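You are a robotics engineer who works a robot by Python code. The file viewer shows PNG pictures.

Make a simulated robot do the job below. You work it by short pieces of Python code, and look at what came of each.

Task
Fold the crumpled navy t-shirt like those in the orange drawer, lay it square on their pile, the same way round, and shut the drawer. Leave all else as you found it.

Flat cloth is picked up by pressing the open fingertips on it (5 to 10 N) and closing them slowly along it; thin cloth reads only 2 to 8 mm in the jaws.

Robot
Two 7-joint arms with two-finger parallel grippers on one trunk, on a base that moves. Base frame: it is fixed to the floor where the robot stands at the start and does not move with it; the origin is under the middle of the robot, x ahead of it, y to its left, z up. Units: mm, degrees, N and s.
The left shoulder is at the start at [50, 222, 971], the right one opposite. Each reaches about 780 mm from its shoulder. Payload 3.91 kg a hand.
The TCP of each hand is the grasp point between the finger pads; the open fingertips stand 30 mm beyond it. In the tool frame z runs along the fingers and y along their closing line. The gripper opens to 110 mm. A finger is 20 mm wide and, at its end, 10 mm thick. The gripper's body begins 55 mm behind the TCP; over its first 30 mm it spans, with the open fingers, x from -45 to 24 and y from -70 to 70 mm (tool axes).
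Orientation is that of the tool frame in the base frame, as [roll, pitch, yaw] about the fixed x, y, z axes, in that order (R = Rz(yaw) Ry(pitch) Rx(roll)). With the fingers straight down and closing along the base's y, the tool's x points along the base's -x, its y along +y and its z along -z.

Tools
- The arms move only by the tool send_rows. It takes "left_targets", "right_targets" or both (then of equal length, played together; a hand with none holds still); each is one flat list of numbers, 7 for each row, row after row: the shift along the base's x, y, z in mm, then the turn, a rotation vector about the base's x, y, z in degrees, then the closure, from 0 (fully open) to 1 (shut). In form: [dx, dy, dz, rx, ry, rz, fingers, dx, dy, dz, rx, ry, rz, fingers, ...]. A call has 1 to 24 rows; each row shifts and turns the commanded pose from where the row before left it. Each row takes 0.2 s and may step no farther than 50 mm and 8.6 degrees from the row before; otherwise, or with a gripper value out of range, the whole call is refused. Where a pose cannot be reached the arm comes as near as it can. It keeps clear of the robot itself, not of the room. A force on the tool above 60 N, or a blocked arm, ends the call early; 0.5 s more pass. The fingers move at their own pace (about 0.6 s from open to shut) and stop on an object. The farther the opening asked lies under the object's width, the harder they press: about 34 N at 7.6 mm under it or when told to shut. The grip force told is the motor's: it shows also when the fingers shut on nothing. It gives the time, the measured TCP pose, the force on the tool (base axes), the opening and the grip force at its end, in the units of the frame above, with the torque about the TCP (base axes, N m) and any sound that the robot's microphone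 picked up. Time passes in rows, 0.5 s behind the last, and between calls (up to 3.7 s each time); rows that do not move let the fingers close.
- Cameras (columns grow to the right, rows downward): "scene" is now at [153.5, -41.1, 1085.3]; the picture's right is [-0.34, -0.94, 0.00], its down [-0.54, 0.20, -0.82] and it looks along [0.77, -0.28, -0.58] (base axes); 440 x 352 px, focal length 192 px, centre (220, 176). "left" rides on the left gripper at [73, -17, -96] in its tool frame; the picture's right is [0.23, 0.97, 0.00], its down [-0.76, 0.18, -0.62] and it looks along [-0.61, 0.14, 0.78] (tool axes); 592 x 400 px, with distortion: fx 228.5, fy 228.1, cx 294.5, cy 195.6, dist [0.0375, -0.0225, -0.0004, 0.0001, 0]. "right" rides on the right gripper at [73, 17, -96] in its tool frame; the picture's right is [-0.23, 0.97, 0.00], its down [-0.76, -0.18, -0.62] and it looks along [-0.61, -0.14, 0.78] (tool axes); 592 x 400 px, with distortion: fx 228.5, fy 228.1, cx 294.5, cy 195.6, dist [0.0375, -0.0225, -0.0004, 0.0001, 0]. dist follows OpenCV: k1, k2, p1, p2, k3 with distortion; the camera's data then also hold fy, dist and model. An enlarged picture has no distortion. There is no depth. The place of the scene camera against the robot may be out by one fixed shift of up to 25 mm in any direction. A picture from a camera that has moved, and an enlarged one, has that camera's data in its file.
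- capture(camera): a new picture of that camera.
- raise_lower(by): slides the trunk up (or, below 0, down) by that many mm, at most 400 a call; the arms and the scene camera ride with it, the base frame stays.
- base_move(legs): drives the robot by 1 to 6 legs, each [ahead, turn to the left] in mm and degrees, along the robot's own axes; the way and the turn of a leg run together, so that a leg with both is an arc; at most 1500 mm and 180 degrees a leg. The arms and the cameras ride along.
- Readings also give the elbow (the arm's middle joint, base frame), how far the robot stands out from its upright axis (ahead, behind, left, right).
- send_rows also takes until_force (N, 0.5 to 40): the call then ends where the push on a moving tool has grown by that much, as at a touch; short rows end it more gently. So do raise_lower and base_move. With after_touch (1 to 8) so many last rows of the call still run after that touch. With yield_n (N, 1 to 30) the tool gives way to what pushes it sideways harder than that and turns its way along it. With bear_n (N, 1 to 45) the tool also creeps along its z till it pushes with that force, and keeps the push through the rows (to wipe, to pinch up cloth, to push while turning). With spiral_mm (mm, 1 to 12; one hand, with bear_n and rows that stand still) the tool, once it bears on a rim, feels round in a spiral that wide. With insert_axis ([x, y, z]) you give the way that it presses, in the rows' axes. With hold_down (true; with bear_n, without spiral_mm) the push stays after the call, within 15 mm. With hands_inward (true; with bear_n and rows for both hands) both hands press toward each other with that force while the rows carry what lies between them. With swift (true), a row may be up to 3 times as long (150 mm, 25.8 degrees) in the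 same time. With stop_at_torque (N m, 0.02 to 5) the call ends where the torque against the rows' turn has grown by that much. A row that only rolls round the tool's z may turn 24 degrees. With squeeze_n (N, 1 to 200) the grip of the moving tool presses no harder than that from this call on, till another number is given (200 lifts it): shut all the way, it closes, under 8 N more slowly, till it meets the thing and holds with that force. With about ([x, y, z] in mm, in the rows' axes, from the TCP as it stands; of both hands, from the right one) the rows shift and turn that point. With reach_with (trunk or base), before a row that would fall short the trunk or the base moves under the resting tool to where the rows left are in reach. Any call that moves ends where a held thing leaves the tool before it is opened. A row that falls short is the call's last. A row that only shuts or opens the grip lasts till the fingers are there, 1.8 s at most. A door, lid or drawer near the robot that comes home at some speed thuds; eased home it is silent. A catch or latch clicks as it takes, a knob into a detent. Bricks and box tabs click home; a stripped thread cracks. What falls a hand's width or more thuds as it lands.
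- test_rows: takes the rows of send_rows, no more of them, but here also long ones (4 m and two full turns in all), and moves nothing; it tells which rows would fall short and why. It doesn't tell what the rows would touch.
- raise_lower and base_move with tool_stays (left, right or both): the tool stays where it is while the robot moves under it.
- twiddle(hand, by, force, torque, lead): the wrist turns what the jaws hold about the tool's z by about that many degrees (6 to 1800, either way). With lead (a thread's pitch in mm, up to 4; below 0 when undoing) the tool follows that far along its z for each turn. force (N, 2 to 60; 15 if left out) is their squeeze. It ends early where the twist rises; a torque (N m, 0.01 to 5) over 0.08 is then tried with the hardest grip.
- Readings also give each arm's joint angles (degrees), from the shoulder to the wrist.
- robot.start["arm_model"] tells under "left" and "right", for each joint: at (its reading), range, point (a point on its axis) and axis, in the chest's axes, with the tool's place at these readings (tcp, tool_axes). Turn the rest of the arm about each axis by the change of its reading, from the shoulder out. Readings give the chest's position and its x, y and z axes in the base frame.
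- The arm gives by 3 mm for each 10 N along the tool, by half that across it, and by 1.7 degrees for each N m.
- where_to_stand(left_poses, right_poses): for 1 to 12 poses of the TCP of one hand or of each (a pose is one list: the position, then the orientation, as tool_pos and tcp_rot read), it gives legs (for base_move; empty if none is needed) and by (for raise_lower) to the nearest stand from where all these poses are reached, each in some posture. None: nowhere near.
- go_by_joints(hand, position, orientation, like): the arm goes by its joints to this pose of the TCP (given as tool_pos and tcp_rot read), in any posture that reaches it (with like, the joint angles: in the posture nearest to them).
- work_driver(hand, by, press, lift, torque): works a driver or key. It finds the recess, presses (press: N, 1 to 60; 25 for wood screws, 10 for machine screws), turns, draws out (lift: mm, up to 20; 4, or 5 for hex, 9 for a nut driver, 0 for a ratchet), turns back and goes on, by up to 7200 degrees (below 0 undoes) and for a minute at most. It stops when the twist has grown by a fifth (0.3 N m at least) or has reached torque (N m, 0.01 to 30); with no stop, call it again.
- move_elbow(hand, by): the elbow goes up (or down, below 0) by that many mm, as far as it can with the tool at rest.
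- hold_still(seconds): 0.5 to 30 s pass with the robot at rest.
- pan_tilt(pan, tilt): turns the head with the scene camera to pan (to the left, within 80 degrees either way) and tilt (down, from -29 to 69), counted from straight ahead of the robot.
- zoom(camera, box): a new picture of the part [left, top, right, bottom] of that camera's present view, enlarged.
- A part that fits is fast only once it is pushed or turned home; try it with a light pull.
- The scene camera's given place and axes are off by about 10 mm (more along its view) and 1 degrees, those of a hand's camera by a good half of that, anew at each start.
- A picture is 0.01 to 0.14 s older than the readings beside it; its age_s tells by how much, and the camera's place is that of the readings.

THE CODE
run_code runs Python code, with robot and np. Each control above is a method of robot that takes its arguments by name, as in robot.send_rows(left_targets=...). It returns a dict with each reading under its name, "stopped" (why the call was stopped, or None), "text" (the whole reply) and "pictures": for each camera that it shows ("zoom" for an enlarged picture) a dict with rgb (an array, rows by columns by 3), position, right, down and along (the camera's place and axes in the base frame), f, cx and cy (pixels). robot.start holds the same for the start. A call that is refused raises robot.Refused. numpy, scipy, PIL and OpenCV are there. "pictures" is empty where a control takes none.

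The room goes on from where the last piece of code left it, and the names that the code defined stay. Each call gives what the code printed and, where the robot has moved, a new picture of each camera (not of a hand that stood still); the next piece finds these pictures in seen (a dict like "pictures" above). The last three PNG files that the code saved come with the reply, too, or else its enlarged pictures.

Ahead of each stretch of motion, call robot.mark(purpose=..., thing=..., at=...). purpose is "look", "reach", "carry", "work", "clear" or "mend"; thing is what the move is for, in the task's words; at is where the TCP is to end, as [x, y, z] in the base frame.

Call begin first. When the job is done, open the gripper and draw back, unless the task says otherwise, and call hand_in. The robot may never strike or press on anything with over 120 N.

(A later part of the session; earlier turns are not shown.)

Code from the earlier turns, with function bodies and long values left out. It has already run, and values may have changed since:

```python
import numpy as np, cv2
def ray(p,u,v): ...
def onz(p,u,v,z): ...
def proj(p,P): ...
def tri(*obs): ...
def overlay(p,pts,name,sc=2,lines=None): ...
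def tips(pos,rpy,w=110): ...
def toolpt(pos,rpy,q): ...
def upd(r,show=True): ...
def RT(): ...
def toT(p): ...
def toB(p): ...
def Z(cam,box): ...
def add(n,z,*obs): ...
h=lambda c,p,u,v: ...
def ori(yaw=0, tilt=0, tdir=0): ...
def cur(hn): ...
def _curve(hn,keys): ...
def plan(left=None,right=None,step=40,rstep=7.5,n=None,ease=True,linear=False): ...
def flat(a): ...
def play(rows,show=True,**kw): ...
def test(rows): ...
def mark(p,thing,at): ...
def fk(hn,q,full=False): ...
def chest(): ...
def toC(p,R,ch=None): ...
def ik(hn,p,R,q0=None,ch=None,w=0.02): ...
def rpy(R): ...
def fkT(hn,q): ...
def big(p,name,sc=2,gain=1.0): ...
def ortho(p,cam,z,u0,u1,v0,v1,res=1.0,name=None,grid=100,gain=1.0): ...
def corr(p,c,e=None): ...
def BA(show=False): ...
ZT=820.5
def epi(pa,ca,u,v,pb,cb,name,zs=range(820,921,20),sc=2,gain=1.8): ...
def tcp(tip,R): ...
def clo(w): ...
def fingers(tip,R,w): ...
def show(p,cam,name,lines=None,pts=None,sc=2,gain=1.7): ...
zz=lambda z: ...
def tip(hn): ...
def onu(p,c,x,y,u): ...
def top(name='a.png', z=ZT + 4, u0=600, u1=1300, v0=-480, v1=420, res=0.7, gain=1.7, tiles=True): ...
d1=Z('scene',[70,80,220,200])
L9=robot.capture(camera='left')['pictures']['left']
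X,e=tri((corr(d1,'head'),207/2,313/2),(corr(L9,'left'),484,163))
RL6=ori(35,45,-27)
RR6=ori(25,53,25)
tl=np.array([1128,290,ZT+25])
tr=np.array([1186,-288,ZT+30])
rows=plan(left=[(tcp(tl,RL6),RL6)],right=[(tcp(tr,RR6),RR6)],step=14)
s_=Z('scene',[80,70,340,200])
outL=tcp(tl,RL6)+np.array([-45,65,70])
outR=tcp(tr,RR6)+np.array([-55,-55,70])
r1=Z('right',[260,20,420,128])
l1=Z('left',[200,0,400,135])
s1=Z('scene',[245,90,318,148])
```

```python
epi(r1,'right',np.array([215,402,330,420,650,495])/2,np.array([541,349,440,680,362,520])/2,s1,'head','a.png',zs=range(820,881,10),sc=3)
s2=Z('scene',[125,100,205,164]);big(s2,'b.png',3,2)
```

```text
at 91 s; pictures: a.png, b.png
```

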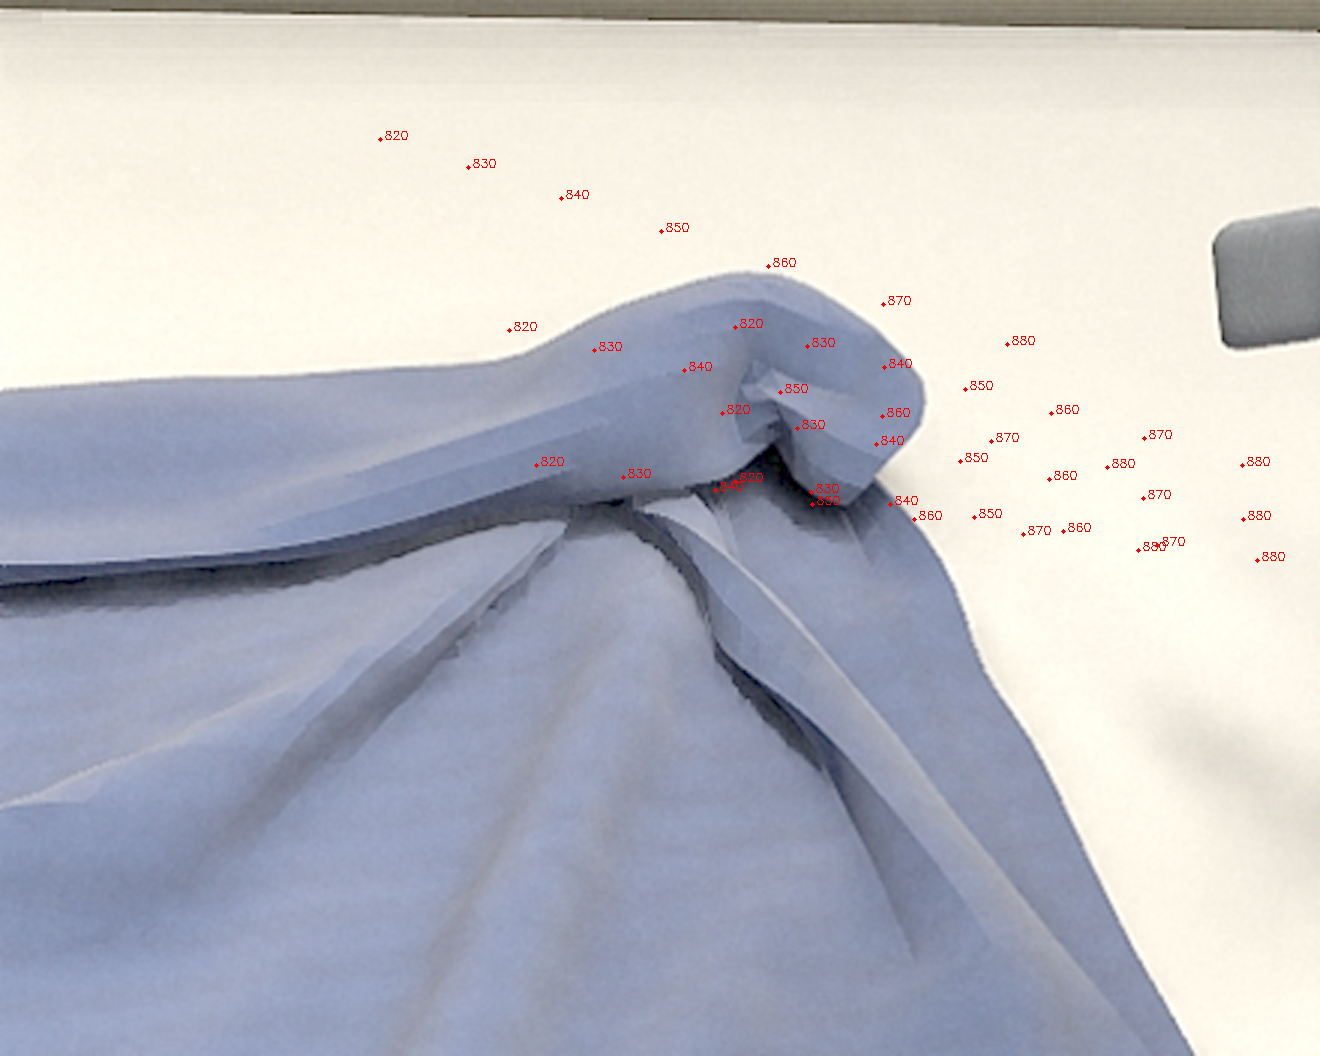

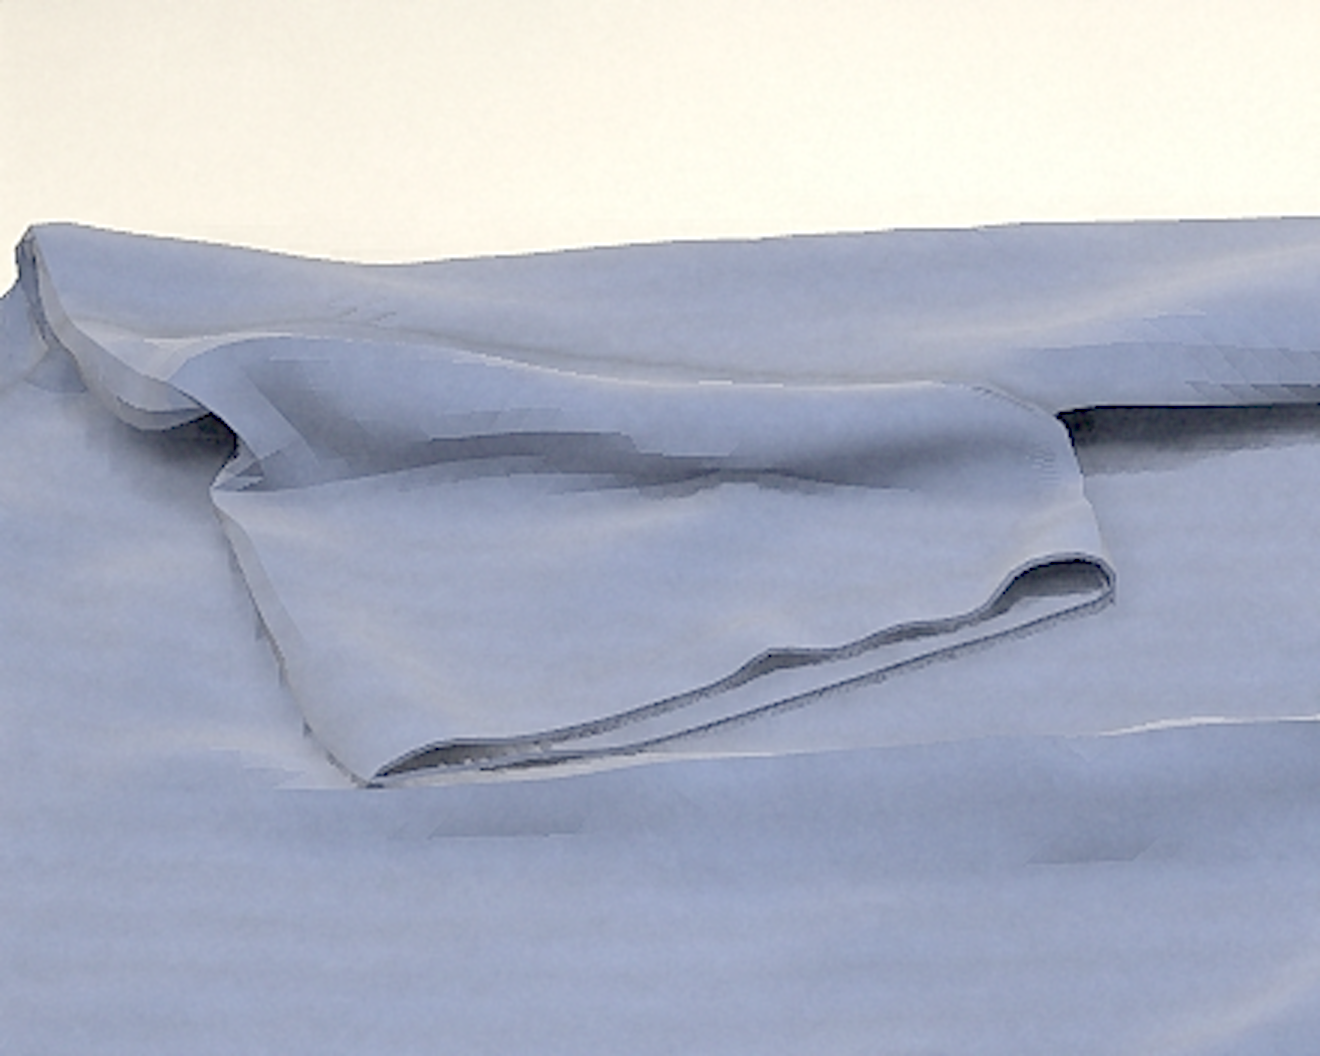

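```python
r1c=corr(r1,'right')
for n,(x,y,z_) in dict(tip=(215,541,843),low=(402,349,834),base=(330,440,824),top=(420,680,857),pit=(495,520,849),apex=(650,362,836),edge=(290,495,846)).items():print(n,toT(onz(r1c,x/2,y/2,z_)))
s2c=corr(s2,'head')
for n,(x,y,z_) in dict(c1=(372,785,830),e1=(270,640,830),e2=(215,490,832),c2=(1112,590,832)).items():print(n,toT(onz(s2c,x/3,y/3,z_)))
```

```text
tip [1212.2 -309.4  843. ]
low [1182.4 -292.   834. ]
base [1223.9 -285.2  824. ]
top [1231.8 -273.8  857. ]
pit [1196.4 -275.9  849. ]
apex [1182.6 -258.   836. ]
edge [1193.4 -305.1  846. ]
c1 [1017.   195.4  830. ]
e1 [1057.1  224.8  830. ]
e2 [1100.   246.2  832. ]
c2 [1073.8   60.8  832. ]
at 91 s; pictures: none, as the robot has not moved
```

```python
RLc=ori(28,10,28);RRc=ori(12,51,12)
tLc=np.array([1043,199,ZT+7]);tRc=np.array([1221,-299,836])
for hn,tp,R in(('left',tLc,RLc),('right',tRc,RRc)):print(ik(hn,tcp(tp,R),R,ch=[447,-40,1092]))
mark('reach','navy t-shirt: far cuff and far hem corner',tcp(tLc,RLc))
r=upd(robot.raise_lower(by=-80,tool_stays='both'),False)
rows=plan(left=[(tcp(tLc+zz(45),RLc),RLc,clo(44))],right=[(tcp(tRc,RRc)-RRc.apply([0,0,55]),RRc,clo(50))],step=28);test(rows)
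r=play(rows)
a1=Z('left',[170,20,400,175]);a2=Z('right',[200,50,400,185])
show(a1,'left','a.png',fingers(tLc,RLc,44));show(a2,'right','b.png',fingers(tRc,RRc,50))
```

```text
(array([  59.2,   20.2,  -36.1,   65.4,   35.6, -103.1,   48.2]), np.float64(0.008052583511437509))
(array([ 63.3,  13.6, -22.2,  32.3,  39.7, -43.4, -17.9]), np.float64(0.01725586151391591))
7 rows: every row is in reach
t=94.3 stop=None
 left: T[1038.   196.7  901.5] rot[-179.8, 10.3, -163.1] F[-0.1, -0.2, 0.2] w42.4 g0.1 q[64.7, 21.2, -38.6, 66.2, 39.9, -106.8, 49.8]
 right: T[1156.1 -312.8  888.4] rot[-179.7, 50.9, -178.7] F[-1.9, -2.1, 0.1] w49.4 g0.0 q[52.9, 21.5, -20.4, 59.7, 36.2, -56.6, -7.2]
 chest [430.1, -125.7, 1092.7] xyh [430.7, -127.2, -11.0]
  ["left joints allow a turn about the tool's z of: [230.0, -170.0]", "right joints allow a turn about the tool's z of: [250.0, -180.0]"]
at 94 s; pictures: scene, right, left, a.png, b.png
```

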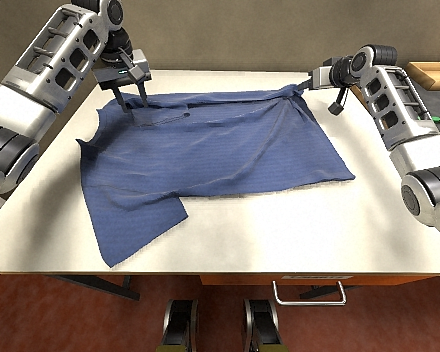

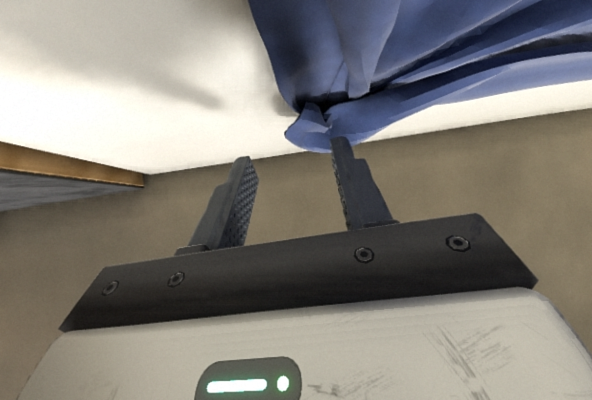

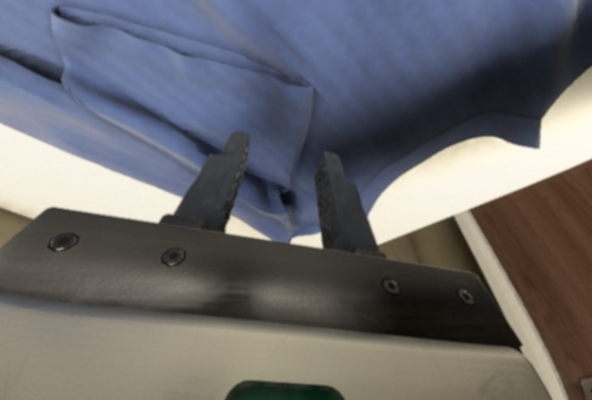

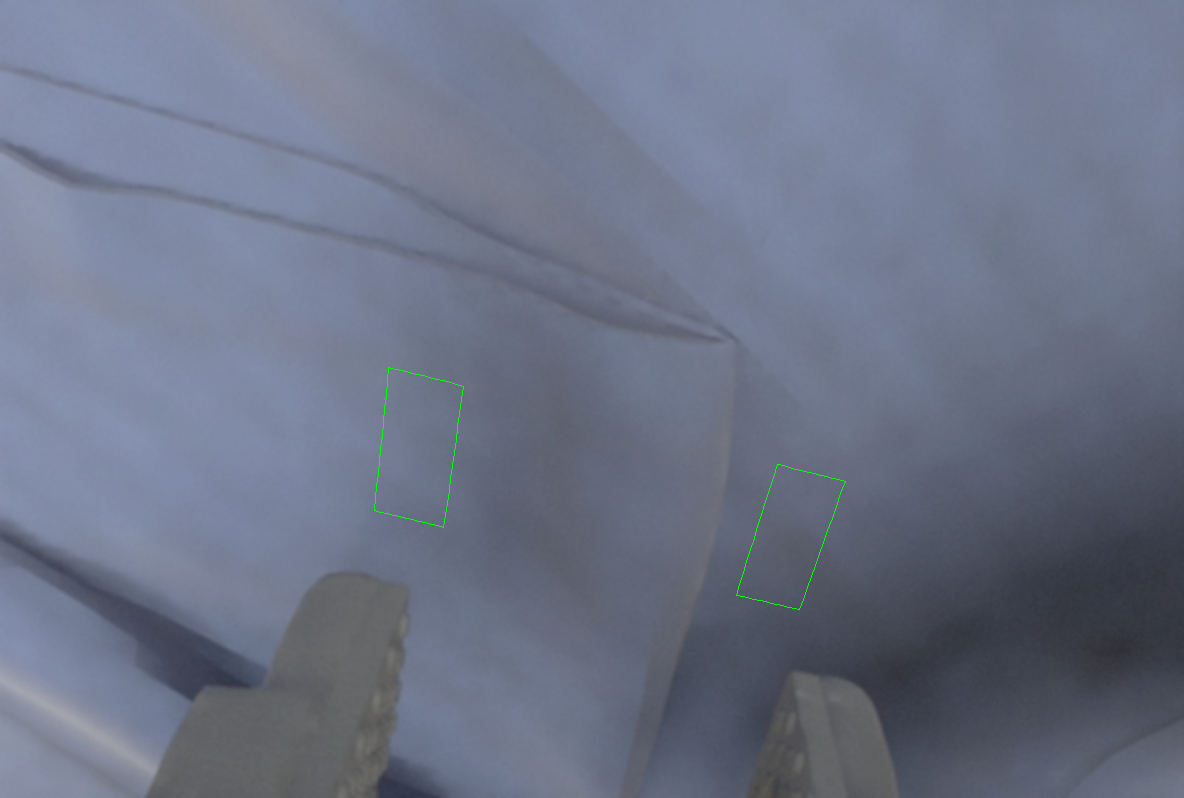

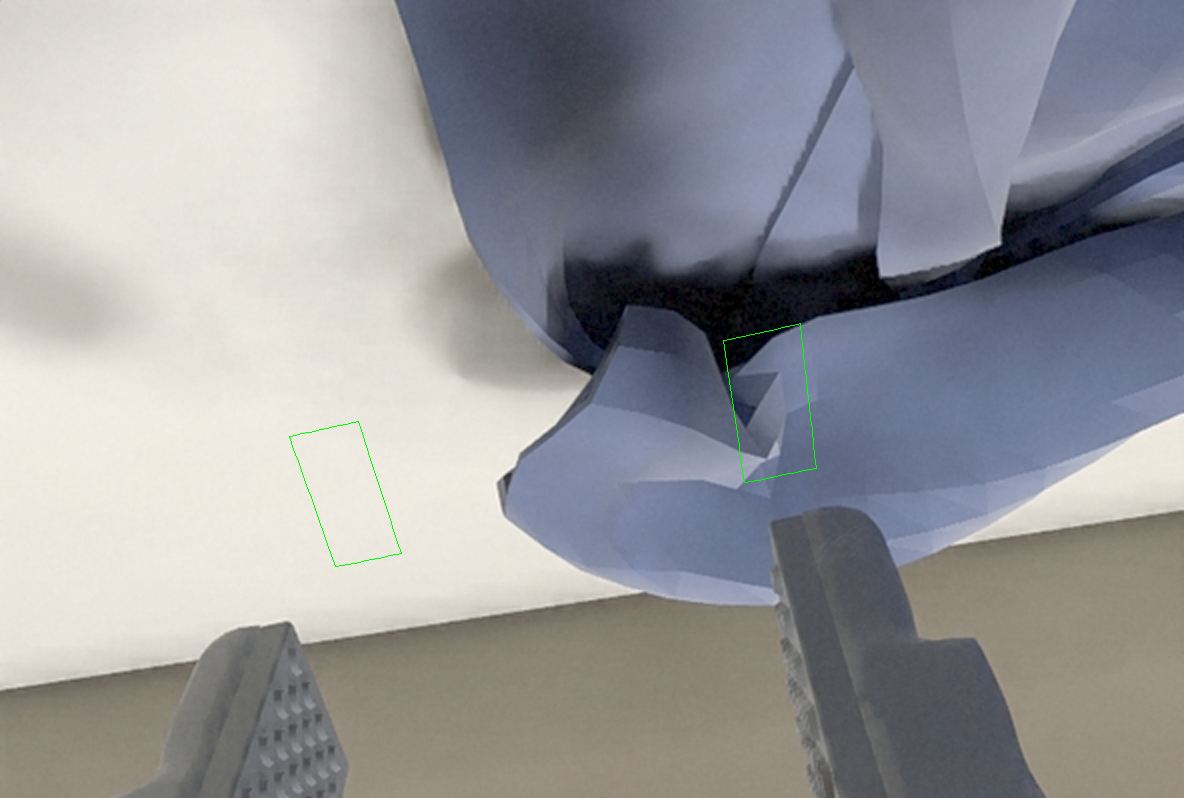

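```python
X,e=tri((corr(a1,'left'),733/2,339/2),(s2c,372/3,785/3));print(toT(X),e)
La=robot.capture(camera='left')['pictures']['left'];a3=Z('left',[30,0,160,88]);big(a3,'a.png',2,1.8)
X,e=tri((corr(a2,'right'),503/2,515/2),(r1c,215/2,541/2),(corr(s1,'head'),922/3,390/3));print(toT(X),e)
```

```text
[1013.7  194.3  833.2] [0.5, 0.5]
[1205.  -310.   846.1] [2.3, 1.8, 1.7]
at 94 s; pictures: a.png
```

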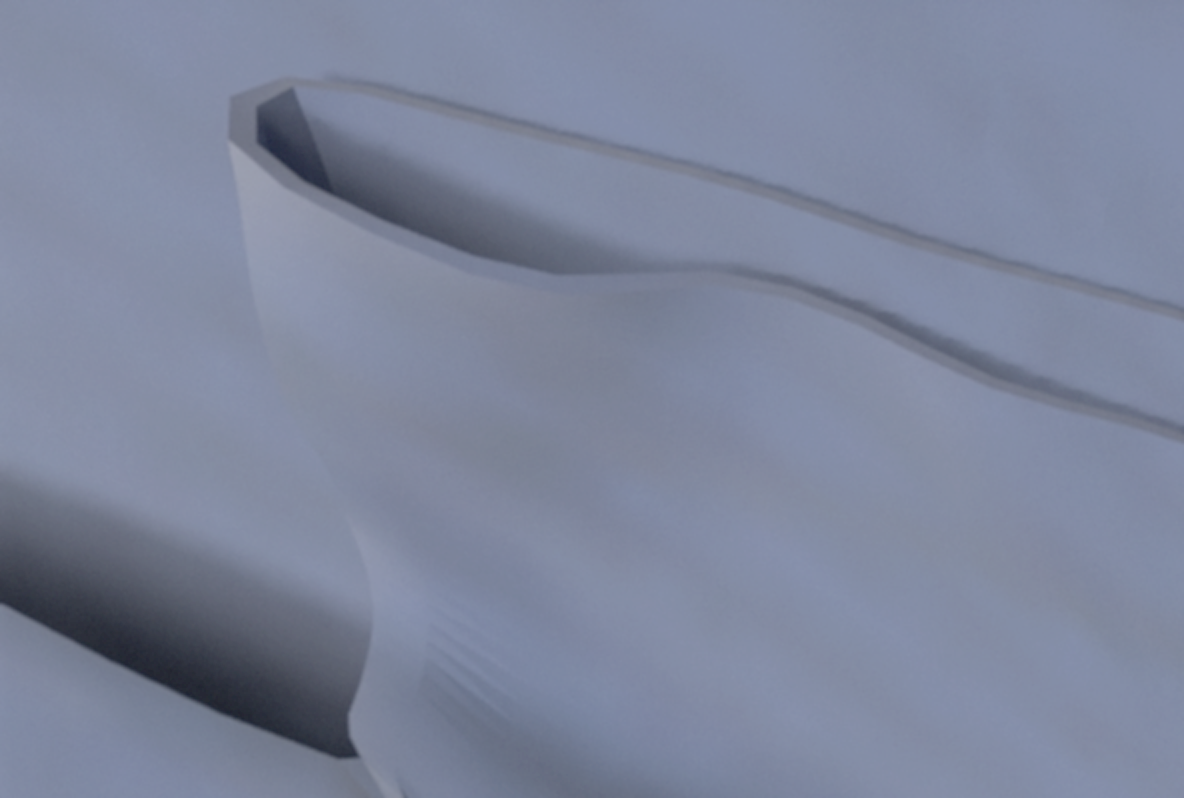

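```python
tLc=np.array([1044,202,ZT+6.5]);tRc=np.array([1219,-302,839.5])
mark('reach','navy t-shirt: far cuff and far hem corner',tcp(tLc,RLc))
rows=plan(left=[(tcp(tLc,RLc),RLc,clo(44))],right=[(tcp(tRc,RRc),RRc,clo(48))],step=12)
def closing(w,n=7,dz=0): return np.array([[0,0,dz/n,0,0,0,clo(w*(1-(i+1)/n))] for i in range(n)]+[[0,0,0,0,0,0,1]])
r=play(rows)
a1=Z('left',[190,70,390,205]);a2=Z('right',[200,80,400,215]);big(a1,'a.png',1,1.8);big(a2,'b.png',1,1.8)
```

```text
t=95.7 stop=None
 left: T[1039.9  198.7  856. ] rot[-179.9, 9.8, -163.1] F[0.0, -1.7, 2.2] w42.4 g0.1 q[60.7, 20.9, -39.2, 63.8, 38.5, -101.5, 48.9]
 right: T[1196.2 -306.8  858.2] rot[179.3, 51.1, -179.9] F[-2.8, -1.7, 0.2] w49.4 g0.1 q[62.3, 14.4, -20.9, 34.4, 39.0, -44.7, -17.3]
 chest [430.1, -125.8, 1092.7] xyh [430.7, -127.2, -11.0]
  ["left joints allow a turn about the tool's z of: [230.0, -160.0]", "right joints allow a turn about the tool's z of: [210.0, -160.0]"]
at 96 s; pictures: scene, right, left, a.png, b.png
```

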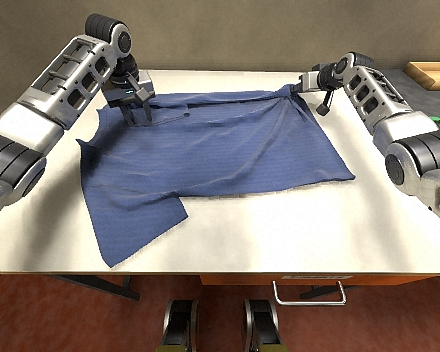

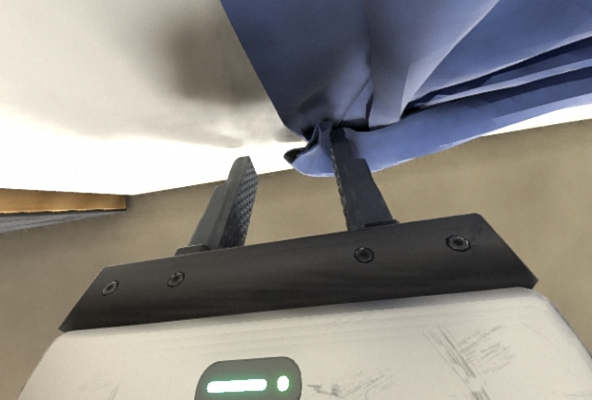

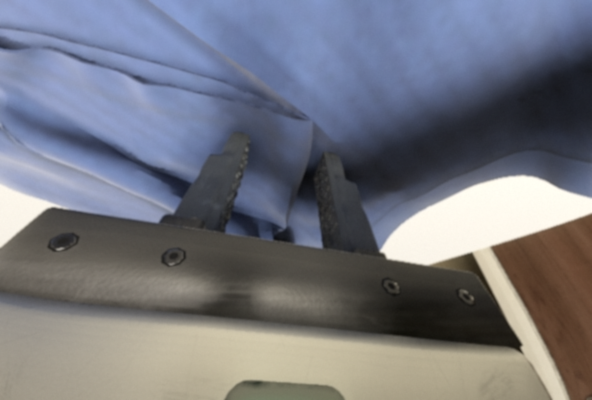

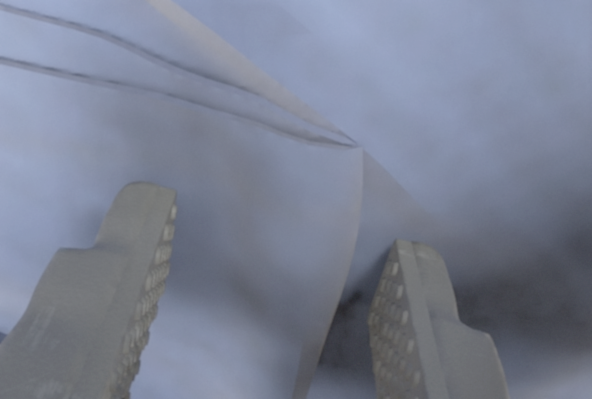

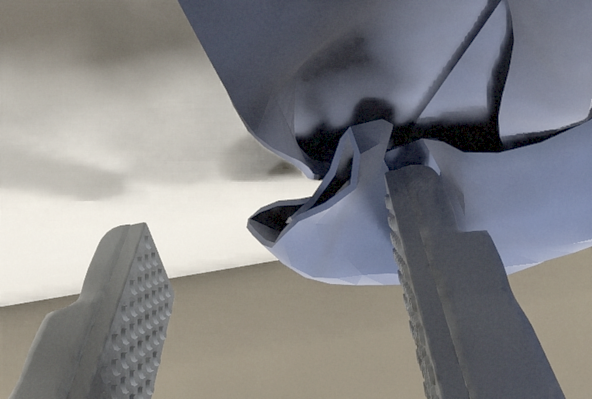

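```python
mark('work','navy t-shirt: draw the far flap flat',tcp([1010,200,ZT+50],RLc))
r=play({'left':closing(42),'right':closing(48)})
a1=Z('left',[190,70,390,205]);a2=Z('right',[200,80,400,215]);big(a1,'a.png',1,1.8);big(a2,'b.png',1,1.8)
```

```text
t=98.1 stop=None
 left: T[1039.9  198.4  856.8] rot[179.8, 10.1, -163.2] F[-0.6, -1.9, 1.5] w3.1 g34.1 q[60.8, 20.9, -39.4, 64.0, 38.2, -101.6, 49.0]
 right: T[1195.8 -306.3  858.3] rot[179.2, 51.1, -179.9] F[-2.1, -1.0, -0.4] w2.5 g34.5 q[62.2, 14.5, -20.9, 34.8, 39.0, -44.8, -17.2]
 chest [430.1, -125.8, 1092.7] xyh [430.7, -127.2, -11.0]
  ["left joints allow a turn about the tool's z of: [230.0, -160.0]", "right joints allow a turn about the tool's z of: [210.0, -160.0]"]
at 98 s; pictures: scene, right, left, a.png, b.png
```

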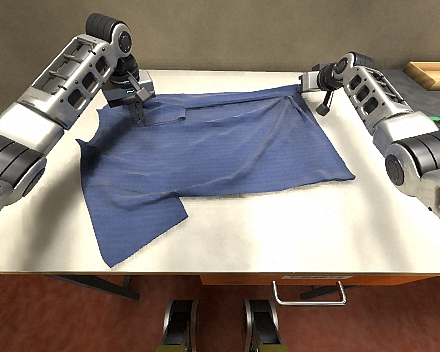

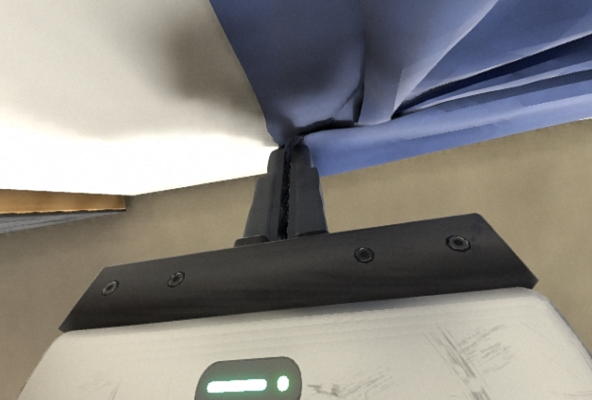

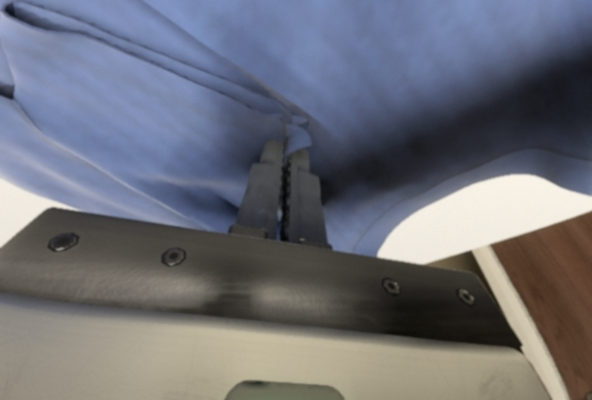

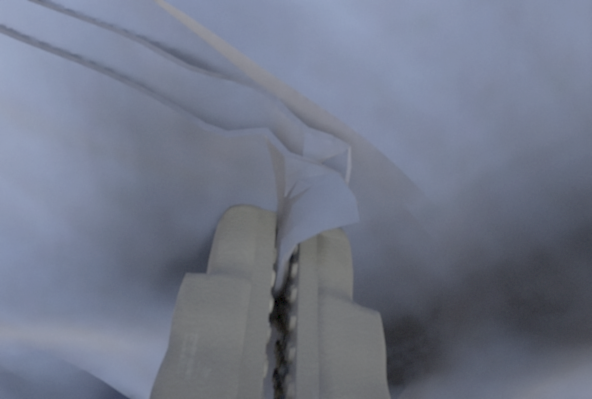

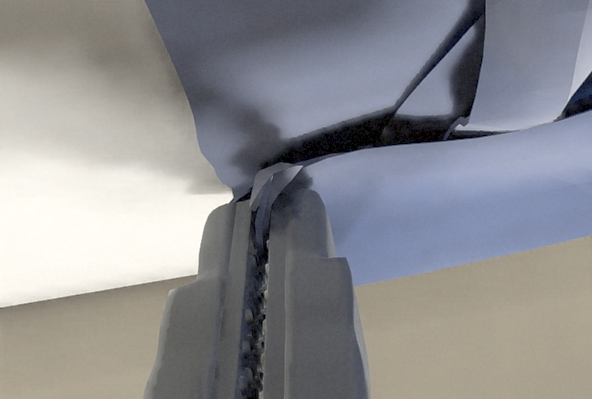

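```python
RLd=ori(28,22,28);RRd=ori(18,48,18)
rows=plan(left=[(tcp([1040,212,ZT+120],RLd),RLd)],right=[(tcp([1205,-325,ZT+100],RRd),RRd)],step=20);test(rows)
r=play(rows)
s1=Z('scene',[70,30,220,150]);s2=Z('scene',[200,30,350,150]);big(s1,'a.png',2,1.9);big(s2,'b.png',2,1.9)
a2=Z('right',[200,0,592,220]);big(a2,'c.png',2,1.8)
```

```text
7 rows: every row is in reach
t=99.9 stop=None
 left: T[1030.3  207.1  967.8] rot[-179.9, 21.3, -163.2] F[0.9, -1.7, -1.4] w3.1 g34.2 q[67.2, 25.6, -39.2, 79.2, 37.3, -110.6, 53.1]
 right: T[1184.1 -331.9  940.9] rot[-179.9, 47.9, -173.1] F[-1.3, 2.3, -1.7] w2.5 g34.0 q[68.8, 19.3, -19.7, 39.6, 43.9, -60.9, -23.1]
 chest [430.3, -125.8, 1092.2] xyh [430.7, -127.2, -11.0]
  ["left joints allow a turn about the tool's z of: [240.0, -120.0]", "right joints allow a turn about the tool's z of: [210.0, -150.0]"]
at 100 s; pictures: scene, right, left, a.png, b.png, c.png
```

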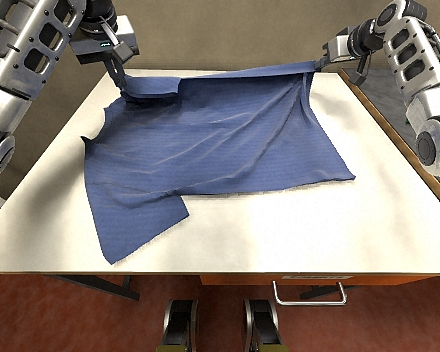

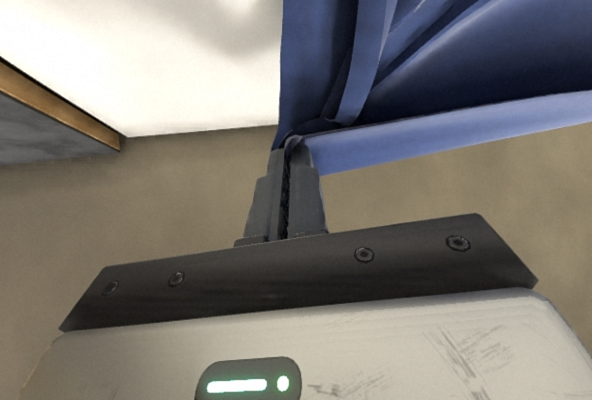

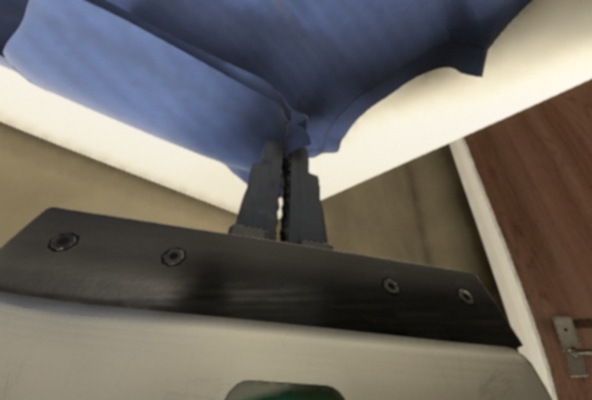

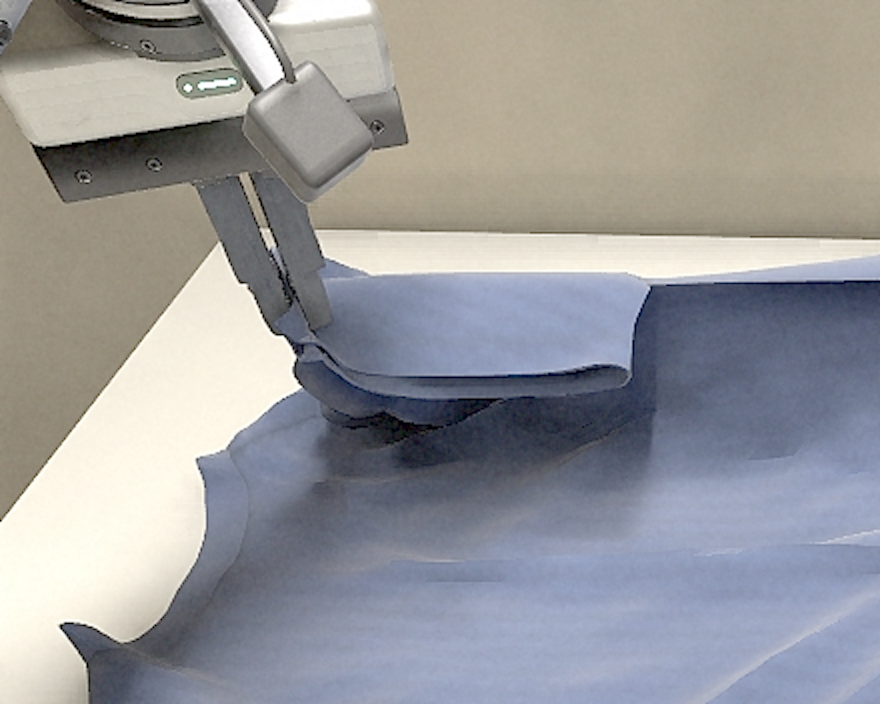

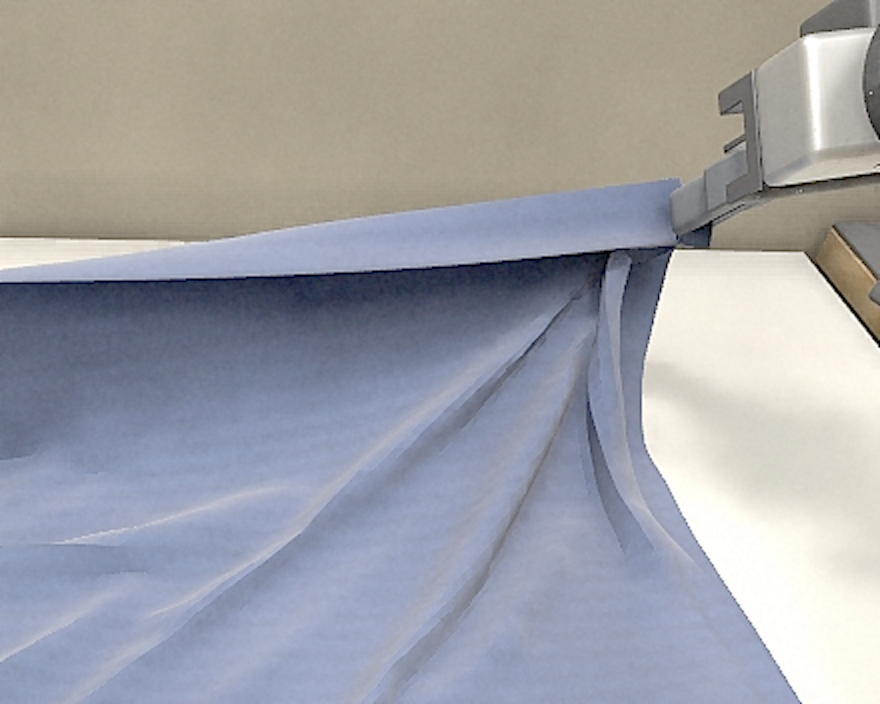

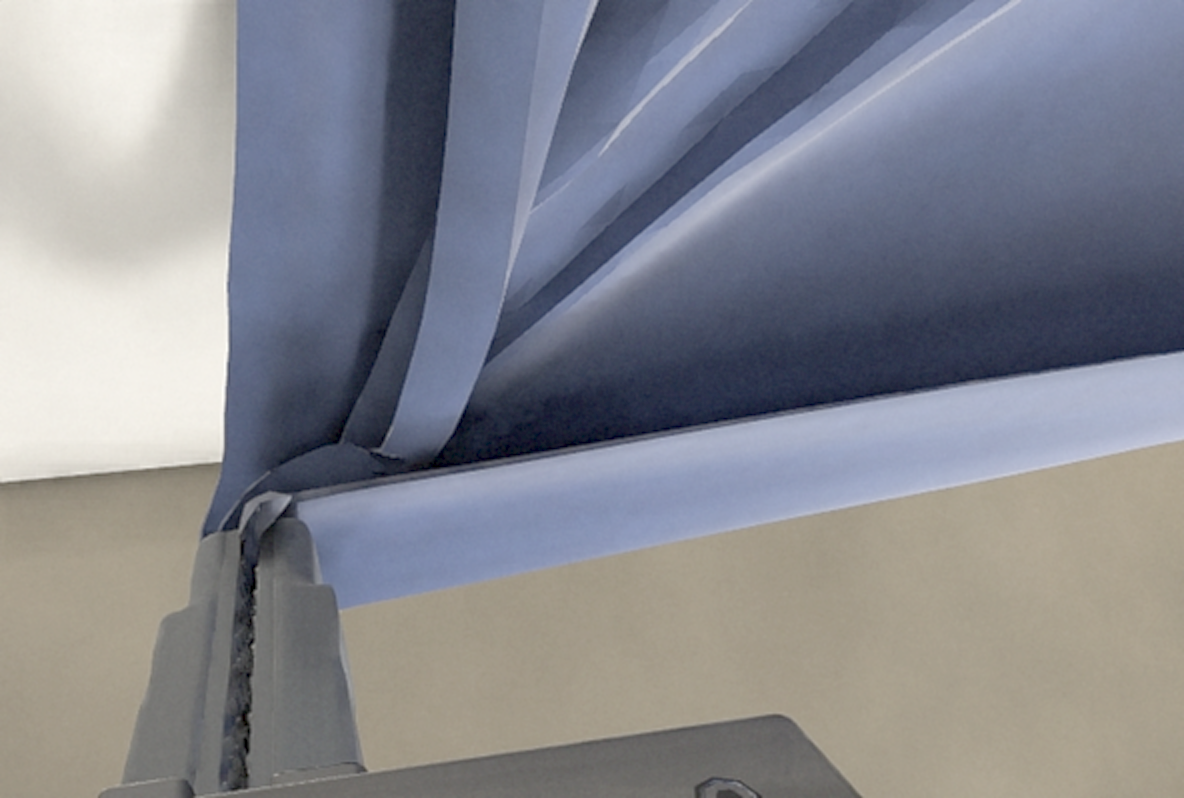

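```python
a2=Z('right',[260,85,375,163]);big(a2,'a.png',2,2.3)
s2=Z('scene',[270,45,343,103]);big(s2,'b.png',3,2.2)
```

```text
at 100 s; pictures: a.png, b.png
```

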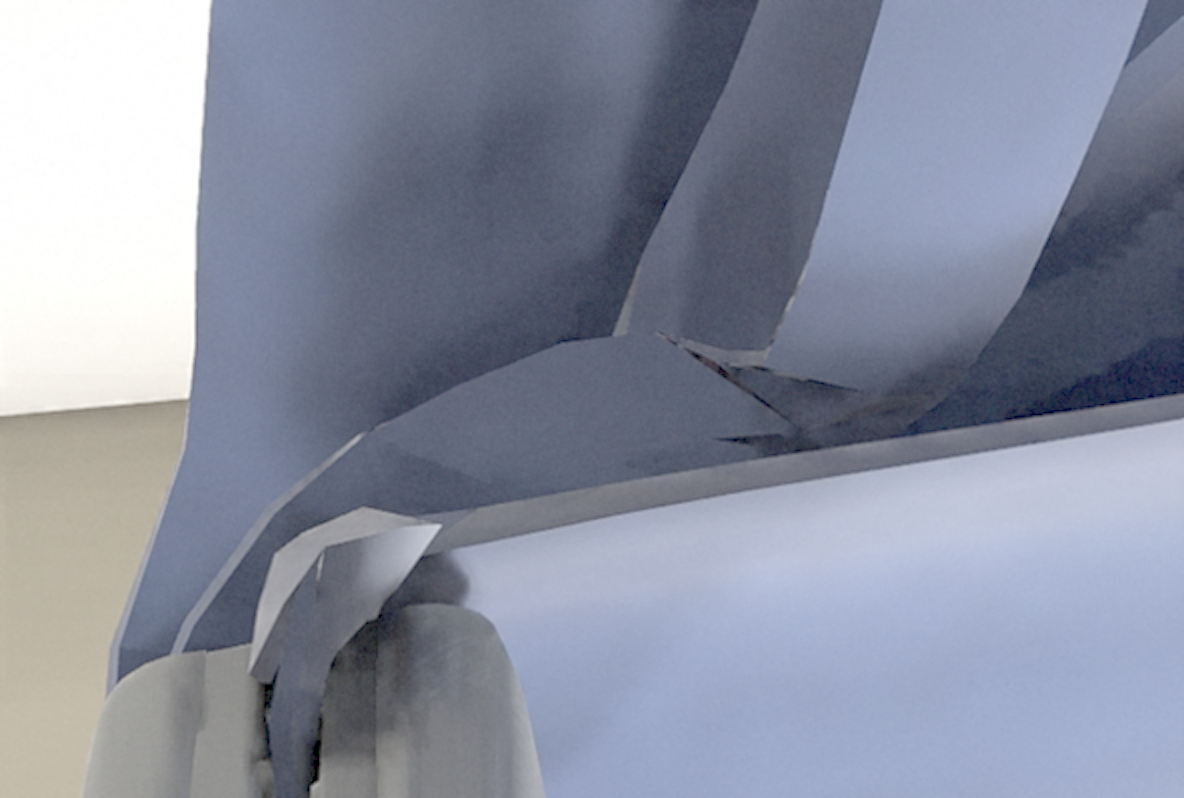

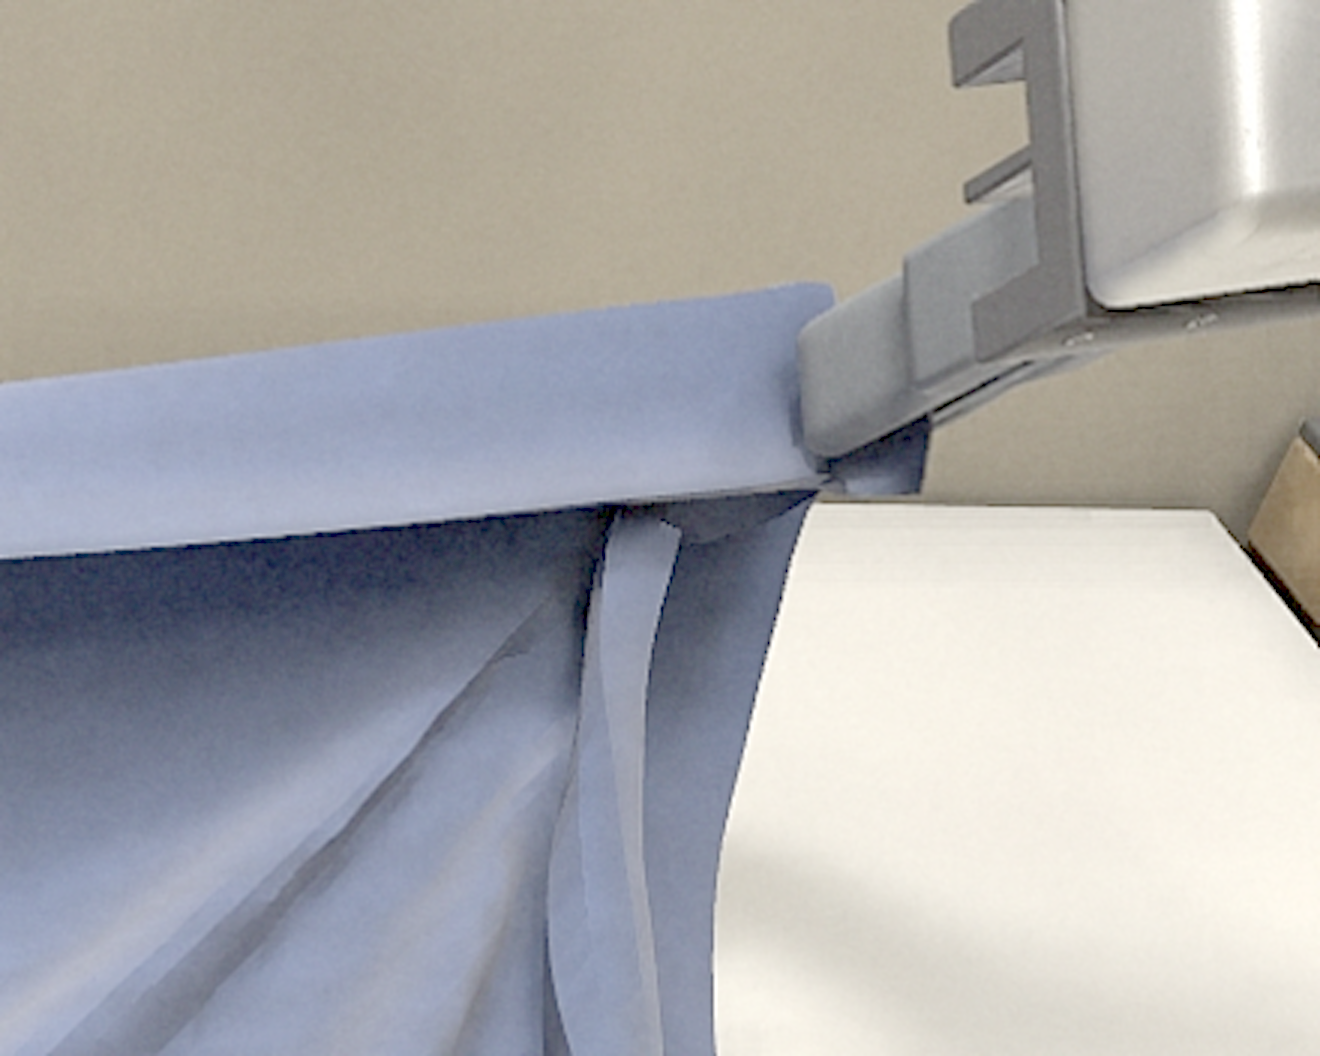

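```python
_=top()
Ra=robot.capture(camera='right')['pictures']['right'];Sa=robot.capture(camera='scene')['pictures']['scene']
epi(s2,'head',np.array([715,722,765,810])/3,np.array([980,850,670,505])/3,Ra,'right','b.png',zs=range(820,921,10))
print(tip('left'),tip('right'))
```

```text
[1039.9  212.1  939.8] [1205.3 -325.1  920.8]
at 100 s; pictures: a.png, b.png
```

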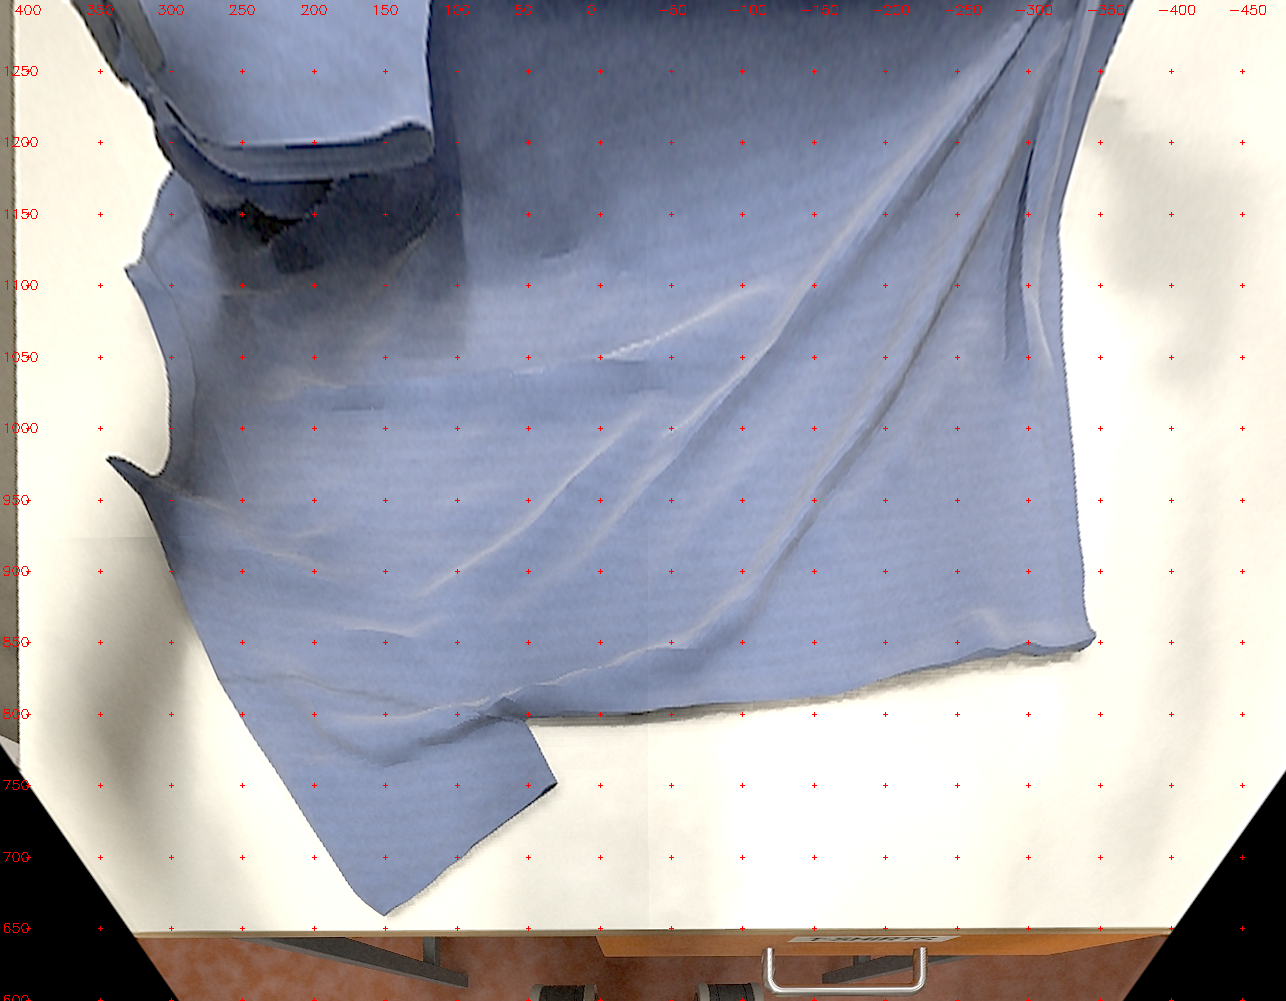

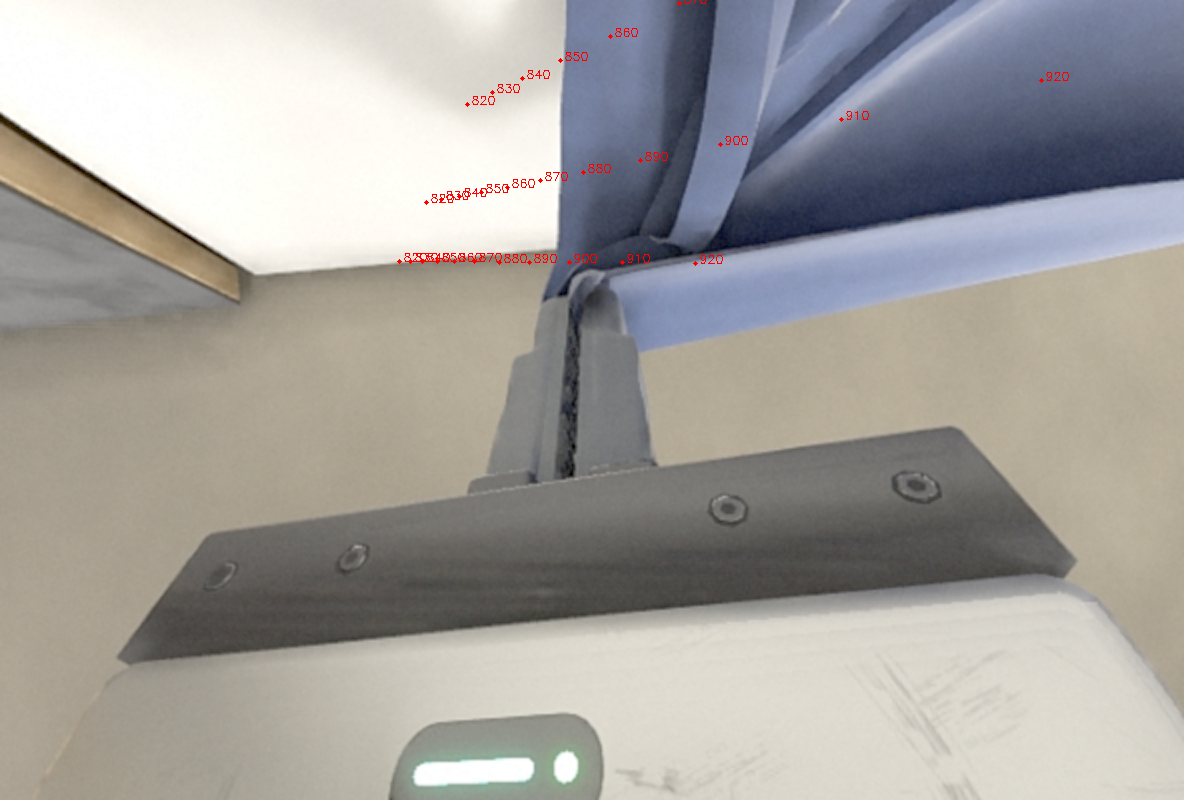

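```python
RLe=ori(28,8,28);RRe=ori(16,36,16)
rows=plan(left=[(tcp([985,198,ZT+80],RLd),ori(28,14,28)),(tcp([952,186,ZT+20],RLe),RLe)],right=[(tcp([1182,-322,ZT+65],RRd),ori(17,42,17)),(tcp([1162,-320,ZT+20],RRe),RRe)],step=20);test(rows)
mark('work','navy t-shirt: fold the far side over',tcp([952,186,ZT+20],RLe))
r=play(rows)
_=top(z=ZT+10)
a2=Z('right',[200,0,592,220]);big(a2,'c.png',2,1.8)
```

```text
8 rows: every row is in reach
t=102.5 stop=None
 left: T[947.8 183.6 869.9] rot[179.9, 8.6, -163.1] F[0.2, -2.4, 1.6] w3.1 g33.8 q[63.1, 39.2, -58.1, 93.9, 61.4, -102.2, 72.2]
 right: T[1145.3 -326.   864.4] rot[-180.0, 36.0, -175.5] F[-0.2, 0.8, 1.3] w2.5 g34.5 q[60.9, 20.3, -23.1, 46.7, 39.3, -68.0, -14.3]
 chest [430.2, -125.9, 1091.4] xyh [430.7, -127.2, -11.0]
  ["left joints allow a turn about the tool's z of: [250.0, -110.0]", "right joints allow a turn about the tool's z of: [210.0, -160.0]"]
at 103 s; pictures: scene, right, left, a.png, c.png
```

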